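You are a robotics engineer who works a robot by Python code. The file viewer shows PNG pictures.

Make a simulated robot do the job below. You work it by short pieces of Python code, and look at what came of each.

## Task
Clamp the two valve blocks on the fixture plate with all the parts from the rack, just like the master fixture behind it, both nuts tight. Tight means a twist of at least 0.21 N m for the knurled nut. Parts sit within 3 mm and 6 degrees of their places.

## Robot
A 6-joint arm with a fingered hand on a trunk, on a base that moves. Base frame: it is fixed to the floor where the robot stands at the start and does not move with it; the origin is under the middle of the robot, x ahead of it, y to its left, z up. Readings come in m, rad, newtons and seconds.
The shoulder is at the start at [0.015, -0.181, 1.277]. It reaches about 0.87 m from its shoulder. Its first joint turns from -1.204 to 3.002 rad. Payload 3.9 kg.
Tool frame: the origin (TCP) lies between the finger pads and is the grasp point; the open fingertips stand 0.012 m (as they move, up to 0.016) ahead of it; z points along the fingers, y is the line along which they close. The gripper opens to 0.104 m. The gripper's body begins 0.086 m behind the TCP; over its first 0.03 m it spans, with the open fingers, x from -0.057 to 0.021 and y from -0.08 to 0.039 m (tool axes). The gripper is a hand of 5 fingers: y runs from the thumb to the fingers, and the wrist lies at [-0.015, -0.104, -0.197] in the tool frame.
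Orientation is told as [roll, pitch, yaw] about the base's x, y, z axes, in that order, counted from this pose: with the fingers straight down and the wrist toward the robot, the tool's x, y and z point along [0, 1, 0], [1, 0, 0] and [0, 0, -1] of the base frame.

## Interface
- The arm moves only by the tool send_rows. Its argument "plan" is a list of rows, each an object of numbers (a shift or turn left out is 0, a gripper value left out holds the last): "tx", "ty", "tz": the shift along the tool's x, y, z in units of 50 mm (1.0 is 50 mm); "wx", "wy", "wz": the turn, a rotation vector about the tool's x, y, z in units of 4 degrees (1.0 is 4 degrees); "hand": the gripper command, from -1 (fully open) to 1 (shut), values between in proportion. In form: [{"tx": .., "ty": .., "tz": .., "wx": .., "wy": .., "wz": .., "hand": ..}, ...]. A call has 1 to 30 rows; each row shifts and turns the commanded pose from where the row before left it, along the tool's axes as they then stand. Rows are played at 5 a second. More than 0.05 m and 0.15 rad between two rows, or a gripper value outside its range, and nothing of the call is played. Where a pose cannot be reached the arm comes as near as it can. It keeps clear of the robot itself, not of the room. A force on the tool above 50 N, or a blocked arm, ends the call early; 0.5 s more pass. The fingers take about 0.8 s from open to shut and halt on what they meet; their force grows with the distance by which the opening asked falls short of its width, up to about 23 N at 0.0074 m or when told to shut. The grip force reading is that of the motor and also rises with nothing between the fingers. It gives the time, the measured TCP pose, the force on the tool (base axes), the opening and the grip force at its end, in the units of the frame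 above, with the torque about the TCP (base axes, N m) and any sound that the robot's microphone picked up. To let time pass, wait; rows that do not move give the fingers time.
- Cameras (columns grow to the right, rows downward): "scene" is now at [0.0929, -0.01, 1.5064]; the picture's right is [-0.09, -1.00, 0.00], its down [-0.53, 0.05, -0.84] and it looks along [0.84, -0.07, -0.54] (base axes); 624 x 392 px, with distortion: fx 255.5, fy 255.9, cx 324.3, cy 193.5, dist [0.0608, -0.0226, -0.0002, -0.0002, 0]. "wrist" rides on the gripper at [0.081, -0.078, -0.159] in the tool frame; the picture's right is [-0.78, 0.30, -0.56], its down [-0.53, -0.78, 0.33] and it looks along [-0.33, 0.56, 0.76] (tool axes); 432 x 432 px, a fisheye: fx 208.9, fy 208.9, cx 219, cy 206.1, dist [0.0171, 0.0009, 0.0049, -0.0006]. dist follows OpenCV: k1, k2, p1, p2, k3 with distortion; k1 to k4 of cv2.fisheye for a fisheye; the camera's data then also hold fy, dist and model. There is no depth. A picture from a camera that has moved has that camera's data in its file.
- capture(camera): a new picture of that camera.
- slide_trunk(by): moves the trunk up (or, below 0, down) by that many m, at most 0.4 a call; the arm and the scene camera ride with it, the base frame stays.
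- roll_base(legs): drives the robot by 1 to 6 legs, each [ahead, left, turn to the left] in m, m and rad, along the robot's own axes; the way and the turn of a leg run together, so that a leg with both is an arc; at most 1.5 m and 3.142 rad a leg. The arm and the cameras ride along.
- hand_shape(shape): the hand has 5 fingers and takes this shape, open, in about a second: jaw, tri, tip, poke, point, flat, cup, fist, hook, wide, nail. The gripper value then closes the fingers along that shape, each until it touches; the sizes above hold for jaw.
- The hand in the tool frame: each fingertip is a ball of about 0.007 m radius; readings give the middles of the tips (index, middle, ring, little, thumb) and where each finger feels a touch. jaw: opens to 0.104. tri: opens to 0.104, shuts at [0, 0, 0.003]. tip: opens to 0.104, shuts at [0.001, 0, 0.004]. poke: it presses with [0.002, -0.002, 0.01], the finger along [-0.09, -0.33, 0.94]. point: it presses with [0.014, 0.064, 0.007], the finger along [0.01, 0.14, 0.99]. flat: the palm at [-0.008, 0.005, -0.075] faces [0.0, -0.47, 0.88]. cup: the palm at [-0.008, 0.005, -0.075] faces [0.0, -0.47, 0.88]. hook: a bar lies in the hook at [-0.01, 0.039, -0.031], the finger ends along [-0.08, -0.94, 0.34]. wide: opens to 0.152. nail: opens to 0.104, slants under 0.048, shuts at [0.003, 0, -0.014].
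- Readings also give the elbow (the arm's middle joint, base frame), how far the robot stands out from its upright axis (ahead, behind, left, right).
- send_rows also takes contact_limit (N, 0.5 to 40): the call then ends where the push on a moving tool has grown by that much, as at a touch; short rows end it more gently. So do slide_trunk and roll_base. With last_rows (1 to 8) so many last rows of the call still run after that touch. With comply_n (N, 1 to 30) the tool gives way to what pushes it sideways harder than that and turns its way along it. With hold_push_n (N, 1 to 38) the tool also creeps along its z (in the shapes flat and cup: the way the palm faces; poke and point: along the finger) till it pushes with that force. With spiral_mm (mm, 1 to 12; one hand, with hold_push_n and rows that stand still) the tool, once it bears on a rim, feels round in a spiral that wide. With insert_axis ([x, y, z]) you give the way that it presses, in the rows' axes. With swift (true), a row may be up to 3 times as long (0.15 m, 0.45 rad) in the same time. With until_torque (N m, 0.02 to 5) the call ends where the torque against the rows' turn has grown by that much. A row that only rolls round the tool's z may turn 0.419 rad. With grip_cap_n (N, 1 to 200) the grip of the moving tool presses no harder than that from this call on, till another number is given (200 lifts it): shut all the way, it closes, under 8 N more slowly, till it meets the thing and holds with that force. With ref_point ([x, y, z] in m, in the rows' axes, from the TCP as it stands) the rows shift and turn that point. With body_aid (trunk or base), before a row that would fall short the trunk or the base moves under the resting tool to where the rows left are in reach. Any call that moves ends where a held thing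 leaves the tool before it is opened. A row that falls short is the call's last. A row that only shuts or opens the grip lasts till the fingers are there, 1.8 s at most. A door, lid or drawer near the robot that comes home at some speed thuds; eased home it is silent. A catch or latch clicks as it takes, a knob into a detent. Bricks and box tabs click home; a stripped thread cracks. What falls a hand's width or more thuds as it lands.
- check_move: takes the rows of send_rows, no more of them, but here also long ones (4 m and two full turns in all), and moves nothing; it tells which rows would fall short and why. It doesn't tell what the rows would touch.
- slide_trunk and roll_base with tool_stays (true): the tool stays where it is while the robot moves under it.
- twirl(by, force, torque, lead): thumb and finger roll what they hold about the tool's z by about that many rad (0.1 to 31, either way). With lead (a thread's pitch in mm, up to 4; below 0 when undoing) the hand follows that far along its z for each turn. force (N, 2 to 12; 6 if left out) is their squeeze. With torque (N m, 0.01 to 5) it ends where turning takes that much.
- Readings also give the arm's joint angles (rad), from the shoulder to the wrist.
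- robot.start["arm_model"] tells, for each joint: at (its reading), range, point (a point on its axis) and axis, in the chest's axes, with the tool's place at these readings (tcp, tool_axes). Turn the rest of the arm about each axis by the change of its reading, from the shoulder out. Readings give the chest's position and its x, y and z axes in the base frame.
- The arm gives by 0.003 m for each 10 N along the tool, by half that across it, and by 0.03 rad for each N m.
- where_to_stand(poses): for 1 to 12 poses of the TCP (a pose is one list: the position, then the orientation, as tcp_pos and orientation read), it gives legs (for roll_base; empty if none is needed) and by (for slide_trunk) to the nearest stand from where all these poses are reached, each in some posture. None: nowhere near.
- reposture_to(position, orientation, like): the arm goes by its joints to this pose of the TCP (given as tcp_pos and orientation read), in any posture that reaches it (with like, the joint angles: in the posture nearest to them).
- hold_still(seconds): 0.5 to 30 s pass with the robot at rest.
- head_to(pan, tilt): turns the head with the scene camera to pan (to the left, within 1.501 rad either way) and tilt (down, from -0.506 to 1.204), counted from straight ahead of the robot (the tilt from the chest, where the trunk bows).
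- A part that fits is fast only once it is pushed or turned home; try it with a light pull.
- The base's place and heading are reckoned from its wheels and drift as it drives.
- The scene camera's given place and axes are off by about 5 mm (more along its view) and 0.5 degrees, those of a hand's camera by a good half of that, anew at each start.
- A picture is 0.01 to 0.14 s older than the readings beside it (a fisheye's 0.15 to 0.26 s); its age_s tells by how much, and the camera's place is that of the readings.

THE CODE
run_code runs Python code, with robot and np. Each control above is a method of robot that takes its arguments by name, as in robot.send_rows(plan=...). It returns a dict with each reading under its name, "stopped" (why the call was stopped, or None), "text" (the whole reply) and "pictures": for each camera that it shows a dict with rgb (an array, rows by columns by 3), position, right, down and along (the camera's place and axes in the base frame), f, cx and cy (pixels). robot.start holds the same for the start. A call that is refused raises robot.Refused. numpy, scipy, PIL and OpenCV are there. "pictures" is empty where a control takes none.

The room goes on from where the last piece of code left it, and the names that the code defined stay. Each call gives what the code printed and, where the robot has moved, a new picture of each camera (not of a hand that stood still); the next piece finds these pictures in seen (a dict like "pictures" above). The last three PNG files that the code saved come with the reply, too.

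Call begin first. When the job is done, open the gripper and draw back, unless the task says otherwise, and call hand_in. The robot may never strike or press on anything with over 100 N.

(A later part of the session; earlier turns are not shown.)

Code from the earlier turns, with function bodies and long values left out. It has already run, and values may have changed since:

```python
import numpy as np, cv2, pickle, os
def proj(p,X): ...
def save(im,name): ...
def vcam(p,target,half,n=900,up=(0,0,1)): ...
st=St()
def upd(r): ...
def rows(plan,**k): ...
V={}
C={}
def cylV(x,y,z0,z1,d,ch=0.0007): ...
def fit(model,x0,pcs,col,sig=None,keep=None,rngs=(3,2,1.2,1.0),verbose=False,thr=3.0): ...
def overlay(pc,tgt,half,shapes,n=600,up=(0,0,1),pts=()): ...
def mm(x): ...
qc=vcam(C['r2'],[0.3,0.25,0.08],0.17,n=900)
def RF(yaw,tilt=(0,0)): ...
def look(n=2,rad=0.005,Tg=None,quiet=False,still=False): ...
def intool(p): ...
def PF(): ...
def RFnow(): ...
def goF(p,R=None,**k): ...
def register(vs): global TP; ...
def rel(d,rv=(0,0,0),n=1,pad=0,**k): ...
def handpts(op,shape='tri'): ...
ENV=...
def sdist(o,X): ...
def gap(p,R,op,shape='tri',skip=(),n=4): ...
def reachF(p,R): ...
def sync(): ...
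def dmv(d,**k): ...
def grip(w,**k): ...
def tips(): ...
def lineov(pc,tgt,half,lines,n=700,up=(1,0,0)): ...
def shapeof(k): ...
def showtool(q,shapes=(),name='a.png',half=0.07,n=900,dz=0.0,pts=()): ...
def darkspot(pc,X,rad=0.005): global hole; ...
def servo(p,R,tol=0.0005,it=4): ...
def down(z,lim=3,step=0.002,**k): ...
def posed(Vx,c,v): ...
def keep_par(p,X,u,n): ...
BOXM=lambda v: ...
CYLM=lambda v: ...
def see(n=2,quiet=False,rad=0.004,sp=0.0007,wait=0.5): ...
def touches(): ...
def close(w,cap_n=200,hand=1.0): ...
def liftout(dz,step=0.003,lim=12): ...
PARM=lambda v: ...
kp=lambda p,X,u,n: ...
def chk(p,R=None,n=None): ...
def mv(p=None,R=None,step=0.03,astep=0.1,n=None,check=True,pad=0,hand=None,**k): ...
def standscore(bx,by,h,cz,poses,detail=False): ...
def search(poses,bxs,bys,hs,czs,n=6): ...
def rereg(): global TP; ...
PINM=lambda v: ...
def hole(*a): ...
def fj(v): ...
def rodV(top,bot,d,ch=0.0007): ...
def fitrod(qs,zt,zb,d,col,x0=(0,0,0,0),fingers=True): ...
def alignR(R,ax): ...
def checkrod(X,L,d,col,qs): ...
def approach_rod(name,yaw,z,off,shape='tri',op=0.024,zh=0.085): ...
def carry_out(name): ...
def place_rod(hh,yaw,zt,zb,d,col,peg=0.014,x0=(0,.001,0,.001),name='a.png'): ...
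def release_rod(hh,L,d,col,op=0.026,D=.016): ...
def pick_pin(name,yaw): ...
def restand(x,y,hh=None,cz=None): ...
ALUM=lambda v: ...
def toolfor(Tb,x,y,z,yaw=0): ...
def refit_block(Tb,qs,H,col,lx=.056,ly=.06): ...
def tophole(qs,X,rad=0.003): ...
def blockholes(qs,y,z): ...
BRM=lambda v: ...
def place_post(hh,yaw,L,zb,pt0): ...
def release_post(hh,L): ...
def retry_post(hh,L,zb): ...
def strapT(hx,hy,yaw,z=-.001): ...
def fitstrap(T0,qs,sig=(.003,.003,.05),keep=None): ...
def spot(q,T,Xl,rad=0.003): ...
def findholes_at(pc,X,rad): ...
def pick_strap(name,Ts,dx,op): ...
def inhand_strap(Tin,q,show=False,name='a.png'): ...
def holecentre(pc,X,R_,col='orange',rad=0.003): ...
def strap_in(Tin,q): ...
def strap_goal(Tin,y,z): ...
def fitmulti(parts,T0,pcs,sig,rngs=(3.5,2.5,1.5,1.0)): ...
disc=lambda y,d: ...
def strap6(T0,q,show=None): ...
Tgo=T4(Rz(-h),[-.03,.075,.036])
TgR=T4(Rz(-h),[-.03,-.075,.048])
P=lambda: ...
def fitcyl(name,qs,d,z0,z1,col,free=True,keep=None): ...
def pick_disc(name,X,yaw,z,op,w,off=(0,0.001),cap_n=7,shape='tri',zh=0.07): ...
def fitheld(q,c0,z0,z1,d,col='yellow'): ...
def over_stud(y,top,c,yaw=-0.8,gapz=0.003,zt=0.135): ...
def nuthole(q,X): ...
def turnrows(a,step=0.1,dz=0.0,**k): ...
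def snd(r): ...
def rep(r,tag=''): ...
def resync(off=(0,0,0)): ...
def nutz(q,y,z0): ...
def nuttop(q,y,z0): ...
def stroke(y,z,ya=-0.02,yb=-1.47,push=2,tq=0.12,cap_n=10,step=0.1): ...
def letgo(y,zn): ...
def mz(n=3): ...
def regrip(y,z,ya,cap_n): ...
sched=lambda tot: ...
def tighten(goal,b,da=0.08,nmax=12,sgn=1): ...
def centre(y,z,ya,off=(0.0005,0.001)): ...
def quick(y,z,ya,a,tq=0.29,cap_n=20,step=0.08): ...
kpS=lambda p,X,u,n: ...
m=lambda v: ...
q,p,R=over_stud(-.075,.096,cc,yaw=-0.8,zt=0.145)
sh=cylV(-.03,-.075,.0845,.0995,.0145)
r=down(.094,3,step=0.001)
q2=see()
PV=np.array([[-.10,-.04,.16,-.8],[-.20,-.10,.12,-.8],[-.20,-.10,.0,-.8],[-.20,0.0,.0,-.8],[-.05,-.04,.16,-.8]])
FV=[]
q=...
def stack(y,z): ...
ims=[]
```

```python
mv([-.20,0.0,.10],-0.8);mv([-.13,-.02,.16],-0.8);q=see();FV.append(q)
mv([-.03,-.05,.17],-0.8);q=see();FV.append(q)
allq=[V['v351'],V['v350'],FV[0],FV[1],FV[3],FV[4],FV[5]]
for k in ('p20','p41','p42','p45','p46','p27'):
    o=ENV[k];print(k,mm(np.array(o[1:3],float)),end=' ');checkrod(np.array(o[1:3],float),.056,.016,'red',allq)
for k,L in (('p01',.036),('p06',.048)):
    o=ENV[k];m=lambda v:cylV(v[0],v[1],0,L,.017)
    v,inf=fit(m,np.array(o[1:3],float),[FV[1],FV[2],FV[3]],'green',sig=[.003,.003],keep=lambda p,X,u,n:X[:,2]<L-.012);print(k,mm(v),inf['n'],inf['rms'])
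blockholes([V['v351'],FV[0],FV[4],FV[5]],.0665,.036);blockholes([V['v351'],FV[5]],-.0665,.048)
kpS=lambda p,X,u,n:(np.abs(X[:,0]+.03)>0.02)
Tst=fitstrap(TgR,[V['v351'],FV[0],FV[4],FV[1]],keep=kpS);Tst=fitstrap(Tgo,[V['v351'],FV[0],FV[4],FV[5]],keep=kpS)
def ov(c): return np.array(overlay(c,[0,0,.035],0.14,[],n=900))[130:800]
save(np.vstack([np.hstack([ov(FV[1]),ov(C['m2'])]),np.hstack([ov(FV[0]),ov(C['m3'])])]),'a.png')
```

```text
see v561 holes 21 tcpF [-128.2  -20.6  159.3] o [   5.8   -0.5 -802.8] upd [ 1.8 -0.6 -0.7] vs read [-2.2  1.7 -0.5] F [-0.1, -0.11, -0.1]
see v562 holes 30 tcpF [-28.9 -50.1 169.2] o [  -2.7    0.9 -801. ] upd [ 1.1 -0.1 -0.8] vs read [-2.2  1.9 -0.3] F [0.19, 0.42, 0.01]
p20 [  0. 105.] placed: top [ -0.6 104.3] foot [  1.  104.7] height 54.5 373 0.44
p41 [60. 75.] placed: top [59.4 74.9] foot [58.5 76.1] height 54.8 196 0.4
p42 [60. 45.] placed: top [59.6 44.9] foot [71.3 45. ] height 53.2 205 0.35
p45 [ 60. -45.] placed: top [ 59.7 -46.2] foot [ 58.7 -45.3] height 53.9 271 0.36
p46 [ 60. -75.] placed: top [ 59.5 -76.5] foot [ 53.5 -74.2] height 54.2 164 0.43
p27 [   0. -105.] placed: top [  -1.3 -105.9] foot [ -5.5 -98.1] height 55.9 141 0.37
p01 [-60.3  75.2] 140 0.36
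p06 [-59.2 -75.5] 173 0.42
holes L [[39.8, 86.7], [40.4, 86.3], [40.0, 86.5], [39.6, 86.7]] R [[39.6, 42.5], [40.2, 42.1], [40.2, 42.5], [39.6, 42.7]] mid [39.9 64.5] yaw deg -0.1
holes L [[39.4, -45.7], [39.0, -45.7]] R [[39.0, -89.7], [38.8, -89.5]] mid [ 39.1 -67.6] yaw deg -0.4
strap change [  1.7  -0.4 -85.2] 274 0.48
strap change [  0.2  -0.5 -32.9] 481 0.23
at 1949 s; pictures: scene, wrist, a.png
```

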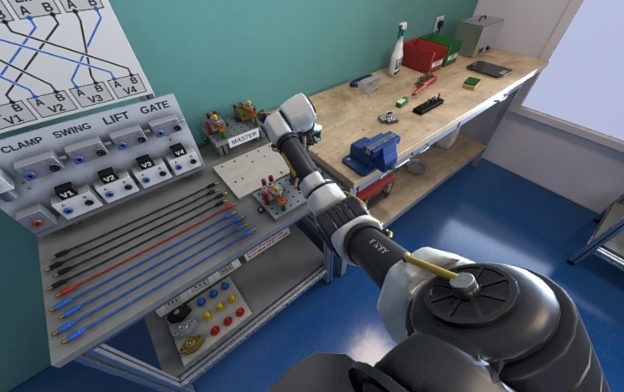

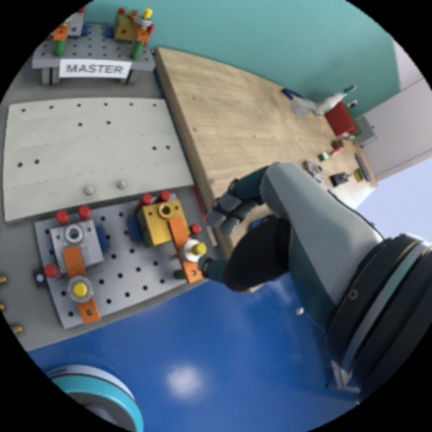

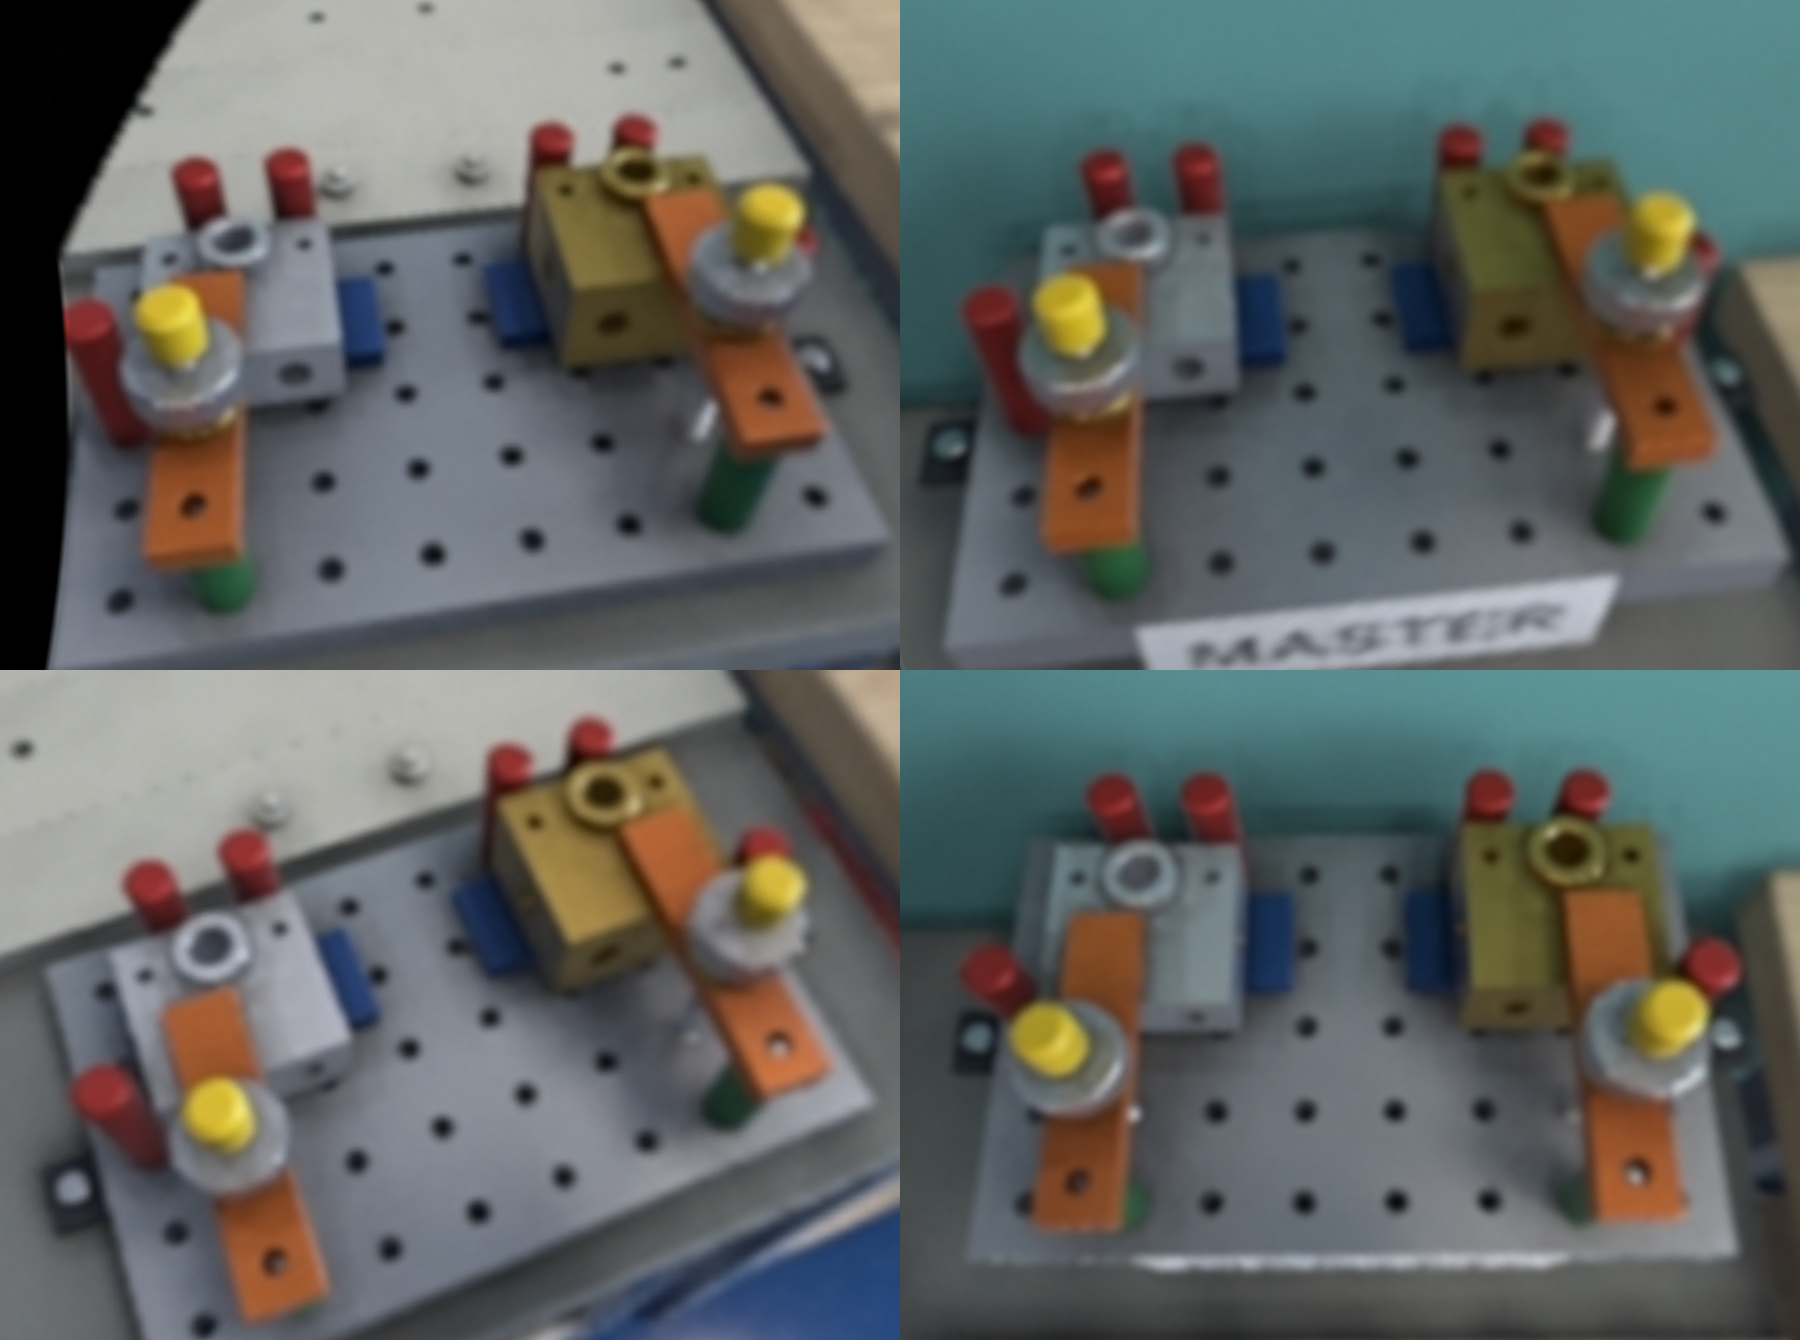

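```python
p_=np.array([-.02,-.17,.165]);print(gap(p_,RF(-0.8),.026,'tri',n=2))
mv(p_,-0.8);qa=see()
mv([-.02,-.03,.165],-0.8);qb=see()
def ort(q,y,z,lines=True):
    s_=0.0001;xs=np.arange(.07,-.085,-s_);ys=np.arange(y+.045,y-.045,-s_);GX,GY=np.meshgrid(xs,ys,indexing='ij')
    m=proj(q,np.stack([GX,GY,0*GX+z],-1)).astype(np.float32);im=cv2.remap(q['rgb'],m[...,0],m[...,1],cv2.INTER_CUBIC)
    f=im.astype(np.float32);F=f[...,0]-1.25*f[...,1];F=F/(f.sum(-1)+30)
    out=[]
    for x in (.018,.010,.002,-.052,-.060,-.068):
        i=int(round((.07-x)/s_));row=F[i-10:i+10].mean(0);c=450
        hi=np.median(row[c-80:c-50].tolist()+row[c+50:c+80].tolist());lo1=np.median(row[c-170:c-150]);lo2=np.median(row[c+150:c+170])
        a=c-60
        while row[a]>(hi+lo1)/2 and a>0:a-=1
        b=c+60
        while row[b]>(hi+lo2)/2 and b<899:b+=1
        out.append((x,(ys[a]+ys[min(b,899)])/2,(b-a)*s_))
    out=np.array(out);co=np.polyfit(out[:,0]+.03,out[:,1],1);print(mm(out).tolist(),'yaw deg',np.degrees(co[0]).round(1),'y at stud',mm(co[1]))
    im=im.copy()
    for yy in (340,560): im[:,yy]=(255,0,255)
    for x in (.022,-.072): im[int((.07-x)/s_),:]=(255,0,255)
    return cv2.resize(im,None,fx=0.6,fy=0.6,interpolation=cv2.INTER_AREA)
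save(np.hstack([ort(qa,-.075,.058),ort(qb,.075,.046),ort(C['m4'],-.075,.058)]),'a.png')
blockholes([qa],-.0665,.048);blockholes([qb],.0665,.036)
print('master');blockholes([C['m3'],C['m4'],C['m2']],.0665,.036);blockholes([C['m3'],C['m4'],C['m2']],-.0665,.048)
```

```text
[(62.4, 'vise', 'middle'), (88.5, 'cR', 'thumb')]
see v563 holes 24 tcpF [ -18.2 -170.8  164.4] o [  -3.     0.  -801.6] upd [ 1.8 -0.8 -0.6] vs read [-0.7  3.8 -0.6] F [0.37, 0.14, 0.05]
see v564 holes 29 tcpF [-24.9 -28.4 164.9] o [  -2.5   -0.5 -793.7] upd [-4.9  1.6 -0.1] vs read [-1.6  1.5  0.4] F [0.28, -0.32, 0.14]
[[18.0, -76.1, 23.8], [10.0, -76.3, 24.7], [2.0, -75.9, 24.6], [-52.0, -73.8, 21.7], [-60.0, -73.8, 21.9], [-68.0, -73.7, 22.8]] yaw deg -1.9 y at stud -74.8
[[18.0, 73.3, 22.0], [10.0, 73.5, 22.7], [2.0, 73.7, 22.8], [-52.0, 76.0, 21.9], [-60.0, 76.1, 22.0], [-68.0, 76.2, 21.4]] yaw deg -2.1 y at stud 75.0
[[18.0, -74.1, 24.0], [10.0, -74.6, 23.7], [2.0, -75.4, 25.3], [-52.0, -74.5, 22.1], [-60.0, -74.6, 22.2], [-68.0, -74.5, 22.3]] yaw deg -0.1 y at stud -74.6
holes L [[39.0, -45.5]] R [[38.6, -89.5]] mid [ 38.8 -67.5] yaw deg -0.5
holes L [[39.6, 86.5]] R [[40.0, 42.7]] mid [39.8 64.6] yaw deg 0.5
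master
holes L [[39.0, 88.7], [39.4, 88.5], [40.2, 88.9]] R [[39.2, 44.7], [39.8, 44.5], [40.2, 44.5]] mid [39.6 66.6] yaw deg 0.3
holes L [[39.6, -44.5], [39.8, -44.3], [40.0, -44.7]] R [[39.8, -88.5], [39.6, -88.5], [39.8, -88.9]] mid [ 39.8 -66.6] yaw deg -0.1
at 1954 s; pictures: scene, wrist, a.png
```

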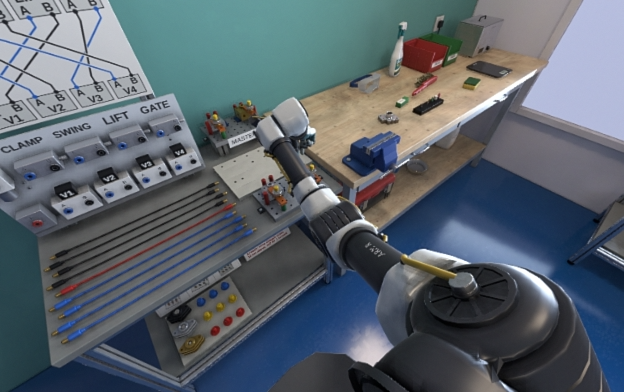

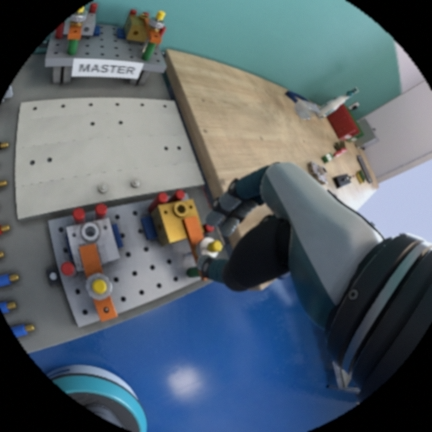

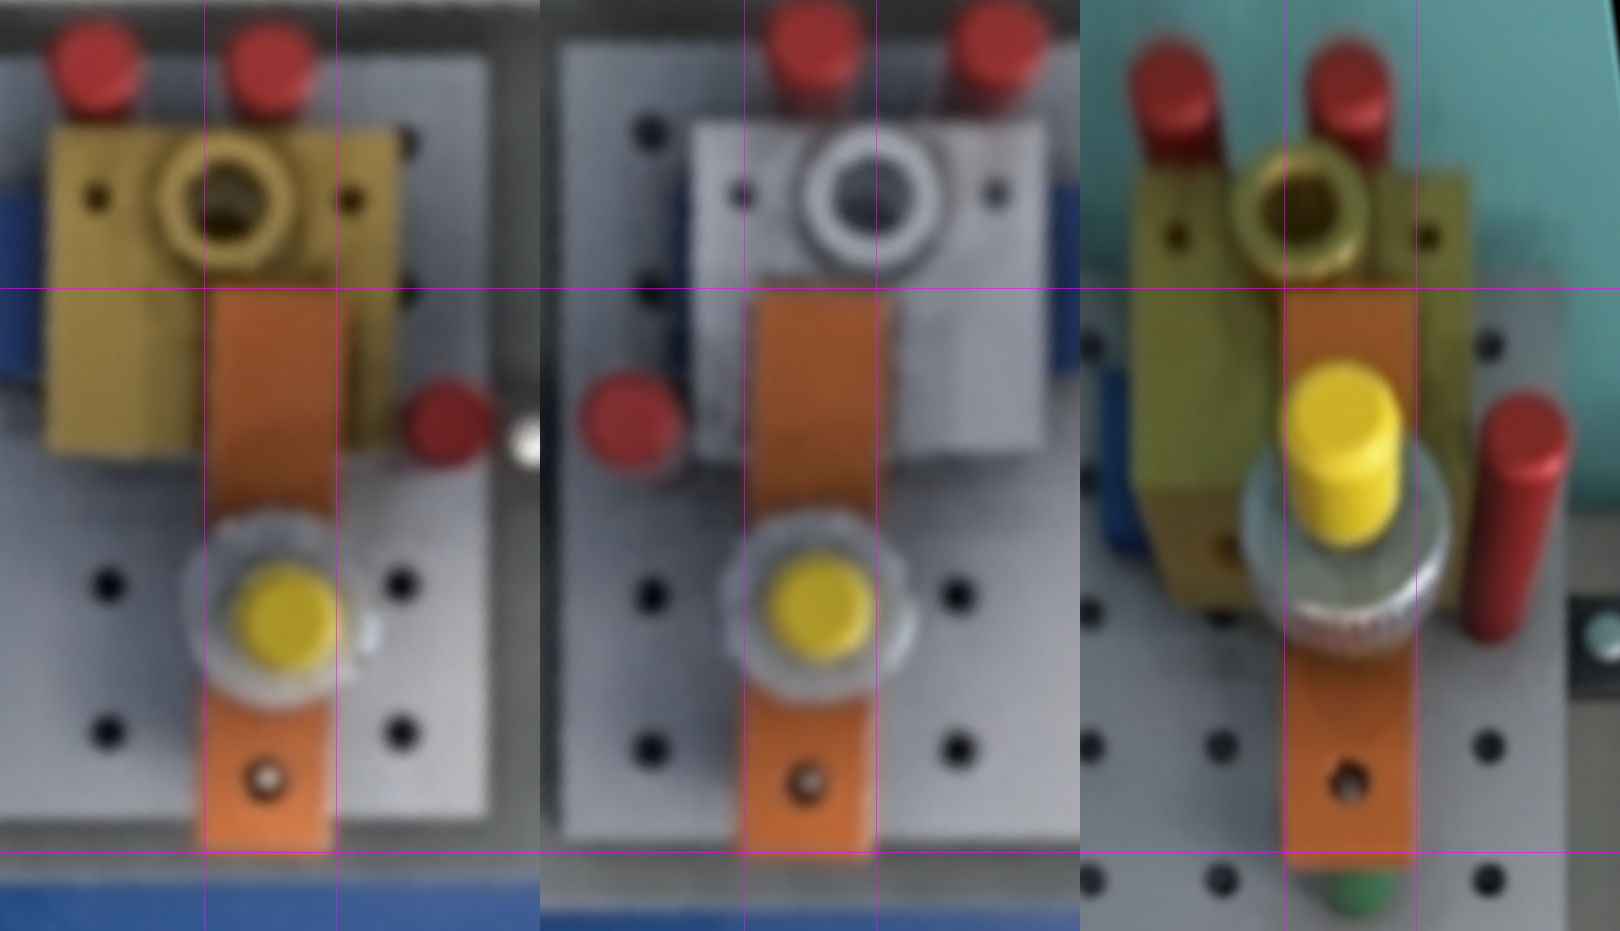

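```python
print([gap(np.array([-.031,.0757,z]),RF(-0.7),op,'tri',skip=('nL','studL','wL'),n=2) for z in (.066,.08,.095) for op in (.04,.026)])
grip(0.04);mv([-.031,.0757,.14],-0.7);see(quiet=True);mv([-.031,.0757,.105],-0.7,step=0.012);see()
Ra=RF(-0.7);tgt=np.array([-.03,.075,.0660])-Ra@[0.0005,.001,0]
servo(tgt+[0,0,.035],Ra,tol=0.0007)
r=mv(tgt+[0,0,.012],Ra,step=0.004,contact_limit=2);see();assert not r['stopped'] and not touches()
r=mv(tgt,Ra,step=0.003,contact_limit=2);see();assert not r['stopped'] and not touches()
m=quick(.075,.0660,-0.7,0.30,tq=0.27,step=0.075)
```

```text
[[(9.0, 'sAP', 'index'), (15.2, 'cL', 'index')], [(8.7, 'sAP', 'thumb'), (9.0, 'cL', 'thumb')], [(12.8, 'cL', 'index'), (23.0, 'sAP', 'index')], [(6.2, 'cL', 'thumb'), (22.6, 'sAP', 'thumb')], [(13.2, 'cL', 'index'), (38.0, 'sAP', 'index')], [(6.8, 'cL', 'thumb'), (37.6, 'sAP', 'thumb')]]
see v566 holes 11 tcpF [-30.7  74.9 105.5] o [  -0.4   -0.7 -698.5] upd [ 0.3 -0.8  0.5] vs read [-1.5  3.1  0.4] F [0.1, -0.06, -0.05]
servo 2 pnp 11 err [ 0.1 -0.1 -0.5] rot [-0.2  0.3  1.4]
see v569 holes 9 tcpF [-30.7  75.7  77.5] o [   0.7   -0.1 -698.4] upd [ 0.4  0.5 -0.5] vs read [-1.2  2.4  0.5] F [-0.01, -0.21, 0.4]
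see v570 holes 8 tcpF [-30.4  75.2  65.8] o [   0.9    0.  -698.5] upd [ 0.7 -0.  -0.2] vs read [-1.1  3.5  0.2] F [-0.24, 0.26, 0.09]
centred [-0.2 -0.1  0.2] []
 closed 0.0212 20.1 [-2.68, 2.15, -0.03] [0.0, 0.01, -0.04] ['touch: [[0.0073, 0.0126, 0.0045], [-0.0057, 0.0142, 0.0031], -, -, [-0.0005, -0.0144, 0.0024]]']
 turned 0.291 Mz 0.183 bias -0.003 f [0.6, 3.5, -0.8] op 0.0198 19.7 None [] ['touch: [[0.0067, 0.0129, 0.0035], [-0.0074, 0.0137, 0.0044], -, -, [-0.0048, -0.0143, 0.0017]]']
at 1974 s; pictures: scene, wrist
```

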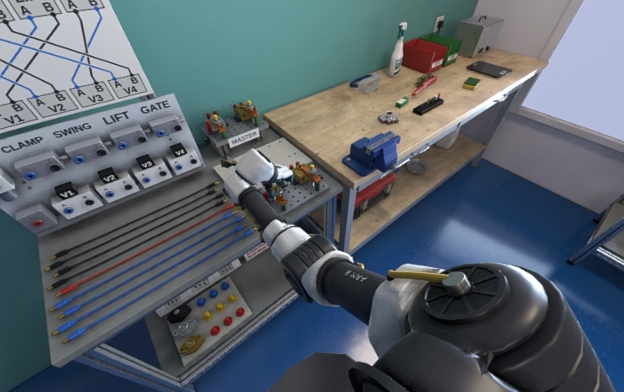

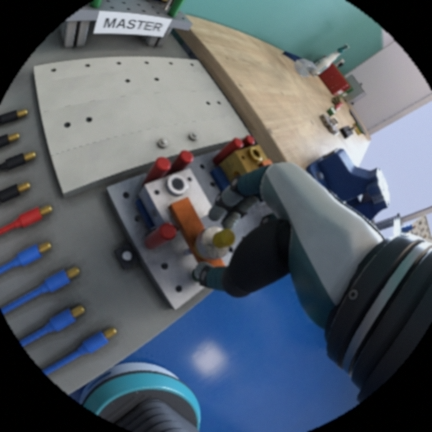

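```python
centre(.075,.0660,-0.6,off=(0,0.001));b=mz(4)
rows([{'hand':1.0}],grip_cap_n=20);r=upd(robot.hold_still(seconds=1.0));print(' closed',r['opening'],r['grasp_force'],r['mean force'],r['moment'],touches(),'bias',b)
def tighten1(goal,b,da=0.06,nmax=12):
    out=[]
    for i in range(nmax):
        r=rows(turnrows(da,0.06),ref_point=[0,0.001,0]);m1=r['moment'][2];s_=snd(r);m2=mz(1);m=(m1+m2)/2-b
        yw=float(np.arctan2(RFnow()[1,1],RFnow()[0,1]));f=np.array(st.r['mean force'])
        print(i,'yaw',round(yw,3),'Mz',round(m,3),(m1,m2),'f',f.tolist(),'op',st.r['opening'],r['stopped'],s_,touches()[0][7:] if touches() else '');out.append(m)
        if np.hypot(*f[:2])>6.5 or m>goal or r['stopped'] or s_ or yw<-1.42: break
    grip(0.04);return out
o=tighten1(0.275,b,nmax=9)
```

```text
centred [-0.6  0.1 -0.1] []
 closed 0.0226 17.6 [0.13, -0.05, 0.05] [-0.02, -0.01, -0.04] ['touch: [[0.007, 0.0138, 0.0041], [-0.0073, 0.0139, 0.0047], -, -, [-0.0012, -0.0141, 0.0032]]'] bias -0.0075
0 yaw -0.661 Mz -0.007 (-0.01, -0.02) f [0.06, 0.88, -0.16] op 0.0218 None [] [[0.0075, 0.013, 0.0023], [-0.0071, 0.0141, 0.0037], -, -, [-0.001, -0.0137, 0.0033]]
1 yaw -0.72 Mz 0.062 (0.05, 0.06) f [1.21, 0.84, 0.03] op 0.0215 None [] [[0.0067, 0.0128, 0.0026], [-0.0057, 0.0142, 0.0045], -, -, [-0.002, -0.0145, 0.0025]]
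2 yaw -0.777 Mz 0.158 (0.14, 0.16) f [2.98, 1.22, 0.22] op 0.021 None [] [[0.0066, 0.013, 0.0028], [-0.0061, 0.0138, 0.0047], -, -, [-0.0012, -0.0142, 0.0025]]
3 yaw -0.834 Mz 0.217 (0.18, 0.24) f [3.5, 1.31, -0.09] op 0.0207 None [] [[0.007, 0.013, 0.0045], [-0.0072, 0.0136, 0.003], -, -, [-0.001, -0.0144, 0.003]]
4 yaw -0.898 Mz 0.228 (0.22, 0.22) f [1.91, 2.84, 0.11] op 0.021 None [] [[0.0074, 0.0127, 0.0039], [-0.0064, 0.0135, 0.0038], -, -, [-0.0001, -0.0141, 0.0034]]
5 yaw -0.95 Mz 0.283 (0.28, 0.27) f [2.94, 1.07, 0.19] op 0.021 None [] [[0.006, 0.0137, 0.0038], [-0.0066, 0.0145, 0.0037], -, -, [0.0006, -0.0138, 0.0027]]
at 1990 s; pictures: scene, wrist
```

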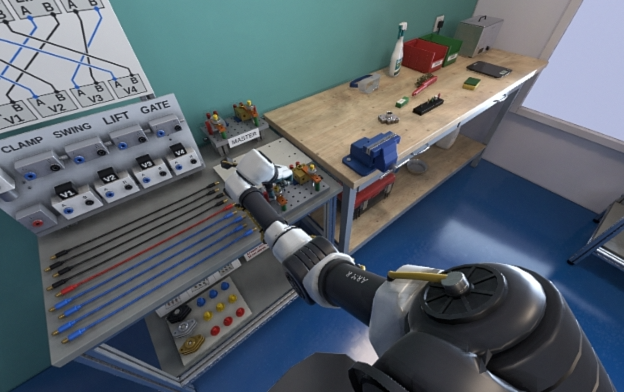

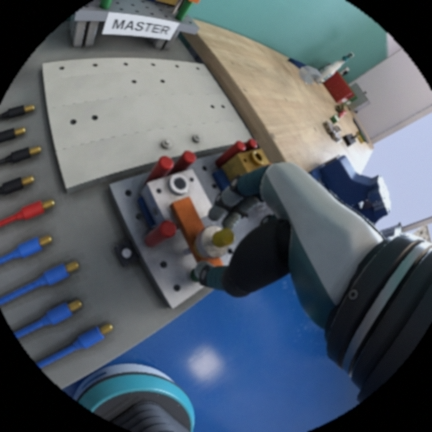

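```python
centre(.075,.067,-0.9,off=(0,0.001))
r=mv(st.T[:3,3]+[0,0,.04],None,step=0.005,contact_limit=2.5);see();assert not r['stopped']
mv([-.031,.0757,.15],-0.8);mv([-.031,-.0743,.15],-0.6);see()
Ra=RF(-0.6);tgt=np.array([-.03,-.075,.0780])-Ra@[0.0,.001,0]
mv(tgt+[0,0,.045],Ra,step=0.01);see(quiet=True);servo(tgt+[0,0,.037],Ra,tol=0.0007)
r=mv(tgt+[0,0,.012],Ra,step=0.004,contact_limit=2);see();assert not r['stopped'] and not touches()
r=mv(tgt,Ra,step=0.003,contact_limit=2);see();assert not r['stopped'] and not touches()
centre(-.075,.0780,-0.6,off=(0,0.001));b=mz(4)
rows([{'hand':1.0}],grip_cap_n=20);r=upd(robot.hold_still(seconds=1.0));print(' closed',r['opening'],r['grasp_force'],r['mean force'],r['moment'],touches(),'bias',b)
o=tighten1(0.265,b,nmax=9)
```

```text
centred [ 0.   0.4 -0.7] []
see v577 holes 15 tcpF [-30.3  75.7 107. ] o [   0.6   -0.1 -906.8] upd [ 0.3  0.4 -0.7] vs read [-0.2  2.4  1.1] F [0.12, -0.1, -0.03]
see v578 holes 26 tcpF [-31.  -75.2 148.9] o [  -3.8   -0.9 -595.1] upd [ 0.  -0.9 -1.1] vs read [-0.9  2.7 -0.2] F [0.22, 0.44, -0.12]
servo 1 pnp 25 err [-0.   0.4 -0.2] rot [0.1 1.5 0.6]
see v581 holes 24 tcpF [-31.5 -74.4  91.2] o [  -0.6    1.4 -599.1] upd [-0.7 -0.   1.2] vs read [-0.4  3.  -0.1] F [-0.3, 0.19, -0.13]
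see v582 holes 23 tcpF [-31.1 -73.   78.3] o [  -0.5    1.2 -599.1] upd [-0.3  1.4  0.3] vs read [-0.8  1.8 -0.1] F [-0.04, -0.1, 0.03]
centred [ 0.1 -0.2 -0.1] []
 closed 0.0203 20.1 [1.93, -0.69, -0.08] [-0.02, -0.06, 0.01] ['touch: [[0.0072, 0.0141, 0.0039], [-0.0077, 0.0127, 0.0035], -, -, [-0.0004, -0.0156, 0.0036]]'] bias 0.0
0 yaw -0.662 Mz 0.01 (0.0, 0.02) f [1.78, -0.05, 0.92] op 0.0206 None [] [[0.008, 0.0128, 0.0046], [-0.0073, 0.0137, 0.0046], -, -, [-0.0005, -0.0153, 0.0031]]
1 yaw -0.722 Mz 0.025 (0.05, 0.0) f [1.81, 0.0, 0.45] op 0.0202 None [] [[0.0086, 0.0122, 0.0031], [-0.0055, 0.0139, 0.0046], -, -, [-0.0011, -0.0148, 0.003]]
2 yaw -0.779 Mz 0.06 (0.05, 0.07) f [1.54, -0.11, 0.81] op 0.0196 None [] [[0.0069, 0.0125, 0.004], [-0.006, 0.0148, 0.0039], -, -, [-0.0024, -0.0142, 0.0021]]
3 yaw -0.839 Mz 0.15 (0.16, 0.14) f [1.77, 0.59, 0.27] op 0.0196 None [] [[0.0074, 0.0123, 0.0041], [-0.0084, 0.0136, 0.0044], -, -, [-0.0012, -0.0144, 0.0019]]
4 yaw -0.899 Mz 0.215 (0.22, 0.21) f [2.95, 2.13, 0.28] op 0.0194 None [] [[0.0077, 0.0113, 0.0033], [-0.0082, 0.0127, 0.0046], -, -, [-0.0006, -0.0138, 0.002]]
5 yaw -0.956 Mz 0.245 (0.25, 0.24) f [2.61, 1.62, 0.46] op 0.0193 None [] [[0.0061, 0.0118, 0.0045], [-0.0087, 0.0129, 0.0034], -, -, [-0.0006, -0.0143, 0.0024]]
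6 yaw -1.012 Mz 0.275 (0.29, 0.26) f [3.02, 1.72, 0.5] op 0.0192 None [] [[0.0056, 0.012, 0.0036], [-0.0086, 0.0131, 0.0038], -, -, [-0.0015, -0.0158, 0.0021]]
at 2021 s; pictures: scene, wrist
```

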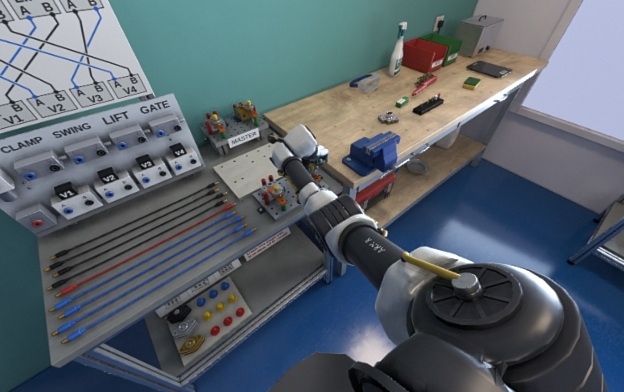

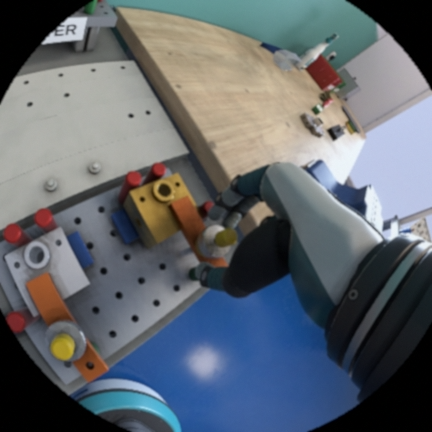

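```python
centre(-.075,.079,-0.9,off=(0,0.001))
r=mv(st.T[:3,3]+[0,0,.04],None,step=0.005,contact_limit=2.5);see();assert not r['stopped']
mv([-.031,-.075,.165],-0.8);mv([-.02,-.17,.165],-0.8);qa=see()
mv([-.02,-.03,.165],-0.8);qb=see()
i1=np.hstack([ort(qa,-.075,.058),ort(qb,.075,.046)])
blockholes([qa],-.0665,.048);blockholes([qb],.0665,.036)
mv([-.13,-.02,.165],-0.8);mv([-.19,-0.03,.08],-0.8);qc=see(sp=0.002)
i2=np.vstack([np.array(overlay(qc,[-.03,y,z+.025],0.045,stack(y,z),n=465)) for y,z in ((.075,.036),(-.075,.048))])
save(np.hstack([i1[:930],i2[:930]]),'a.png')
mv([-.19,-0.03,.20],-0.8);rows([{'hand':-1.0}]);r=upd(robot.hold_still(seconds=1.0));print(r['opening'],touches(),r['mean force'],mm(PF()))
```

```text
centred [-0.2  0.2 -0.5] []
see v587 holes 22 tcpF [-30.5 -75.1 118.9] o [   0.1    2.8 -901.8] upd [-0.1 -0.7 -0.7] vs read [-0.8  2.4  0.2] F [0.28, -0.26, 0.5]
Traceback (most recent call last):
  File "code197", line 3, in <module>
    mv([-.031,-.075,.165],-0.8);mv([-.02,-.17,.165],-0.8);qa=see()
                                ~~^^^^^^^^^^^^^^^^^^^^^^^
Exception: off by [ 3.  -5.4  0.8]
clock: 2028.8
tcp_pos: [1.048, -0.1857, 1.0325]
orientation: [0.003, -0.003, -0.84]
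wrist_force: [-0.6, -0.6, 0.2]
moment: [0.0, 0.01, -0.02]
opening: 0.0416
grasp_force: 0.1
shape: tri
fingertips: [[0.008, 0.0266, 0.0037], [-0.009, 0.0263, 0.0036], [-0.0248, -0.0072, -0.0562], [-0.0367, -0.0078, -0.062], [0.0002, -0.0281, 0.0032]]
joint angles: [1.14, 0.499, 0.0, 0.367, -0.086, -0.958, 0.487]
elbow: [0.7163, 0.0787, 1.2483]
joints allow a turn about the tool's z of: [0.0, -0.349]
trunk travel left (down, up): [-0.447, 0.011]
robot x, y, heading: [0.4267, 0.4101, 0.017]
stands out: [0.659, 0.323, 0.284, 0.666]
chest position: [0.4, 0.4069, 1.3436]
chest axes: [[0.9999, 0.016, -0.0023], [-0.016, 0.9999, 0.0037], [0.0024, -0.0036, 1.0]]
head pan, tilt: [-0.749, 0.798]
at 2029 s; pictures: scene, wrist
```

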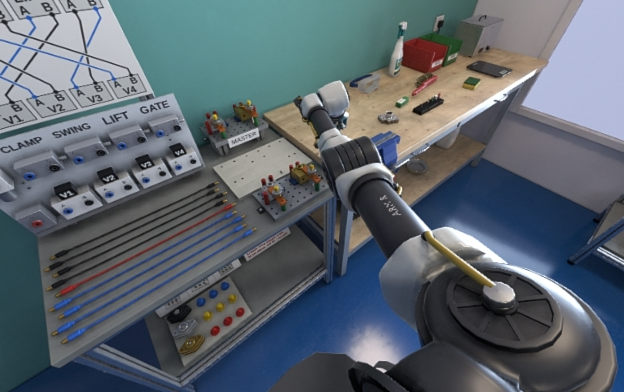

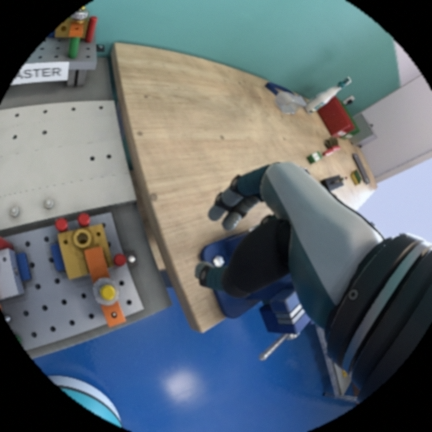

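```python
upd(robot.hold_still(seconds=0.7));resync();qa=see(sp=0.004)
def mvs(p,y):
    try: mv(p,y)
    except Exception as e:
        if not str(e).startswith('off by'): raise
        print(str(e)[:30]);upd(robot.hold_still(seconds=0.7));resync()
mvs([-.03,-.10,.17],-0.8);mvs([-.02,-.03,.17],-0.8);qb=see(sp=0.003)
i1=np.hstack([ort(qa,-.075,.058),ort(qb,.075,.046)])
blockholes([qa],-.0665,.048);blockholes([qb],.0665,.036)
mvs([-.13,-.02,.17],-0.8);mvs([-.20,-0.02,.08],-0.8);qc=see(sp=0.003)
i2=np.vstack([np.array(overlay(qc,[-.03,y,z+.025],0.045,stack(y,z),n=465)) for y,z in ((.075,.036),(-.075,.048))])
save(np.hstack([i1[:930],i2[:930]]),'a.png')
mvs([-.19,-0.03,.19],-0.8);rows([{'hand':-1.0}]);r=upd(robot.hold_still(seconds=1.0));print(r['opening'],touches(),r['mean force'],mm(PF()))
```

```text
see v588 holes 24 tcpF [ -18.6 -172.1  165.2] o [   0.2   -5.2 -804.6] upd [-1.7  3.3 -0.2] vs read [-1.7  3.3 -0.2] F [0.0, -0.16, 0.19]
see v589 holes 29 tcpF [-22.7 -29.  169.2] o [   0.7    2.4 -798.4] upd [-2.7  1.  -0.8] vs read [-1.3  1.5  1. ] F [0.12, -0.21, -0.14]
[[18.0, -76.1, 23.6], [10.0, -76.3, 24.6], [2.0, -76.3, 25.0], [-52.0, -73.8, 21.6], [-60.0, -73.7, 21.7], [-68.0, -73.4, 22.7]] yaw deg -2.0 y at stud -74.8
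[[18.0, 73.2, 22.2], [10.0, 73.6, 22.4], [2.0, 73.8, 22.7], [-52.0, 76.2, 21.9], [-60.0, 76.2, 22.1], [-68.0, 76.4, 21.6]] yaw deg -2.2 y at stud 75.1
holes L [[39.2, -45.7]] R [[38.8, -89.7]] mid [ 39.  -67.7] yaw deg -0.5
holes L [[39.4, 86.5]] R [[39.8, 42.5]] mid [39.6 64.5] yaw deg 0.5
see v590 holes 16 tcpF [-199.5  -20.4   80.2] o [   0.6    4.1 -797.4] upd [ 0.5 -0.4  0.2] vs read [-0.1  3.4 -0.4] F [-0.49, 0.44, -0.28]
0.0951 [] [0.1, 0.01, 0.19] [-190.2  -31.2  191. ]
at 2044 s; pictures: scene, wrist, a.png
```

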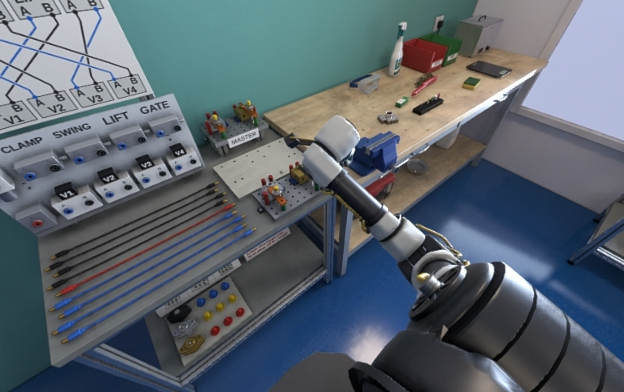

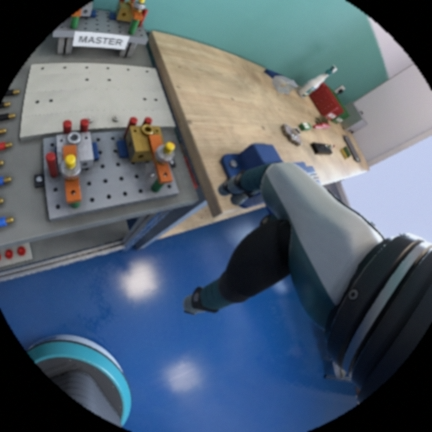

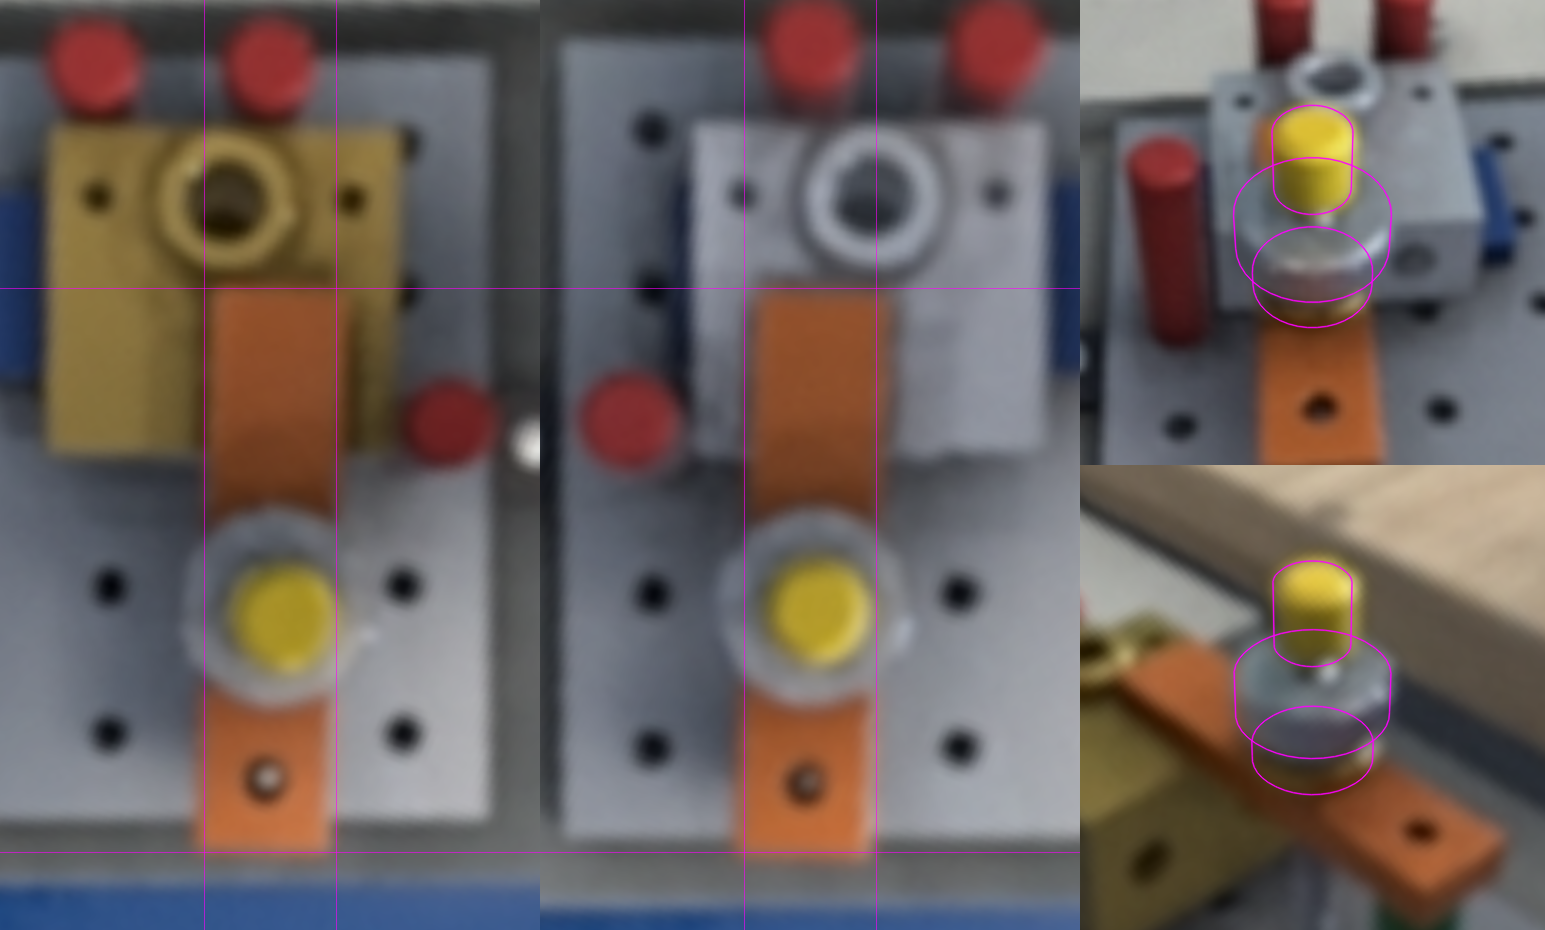

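Request:
hand_in()

```text
Handed in.
```

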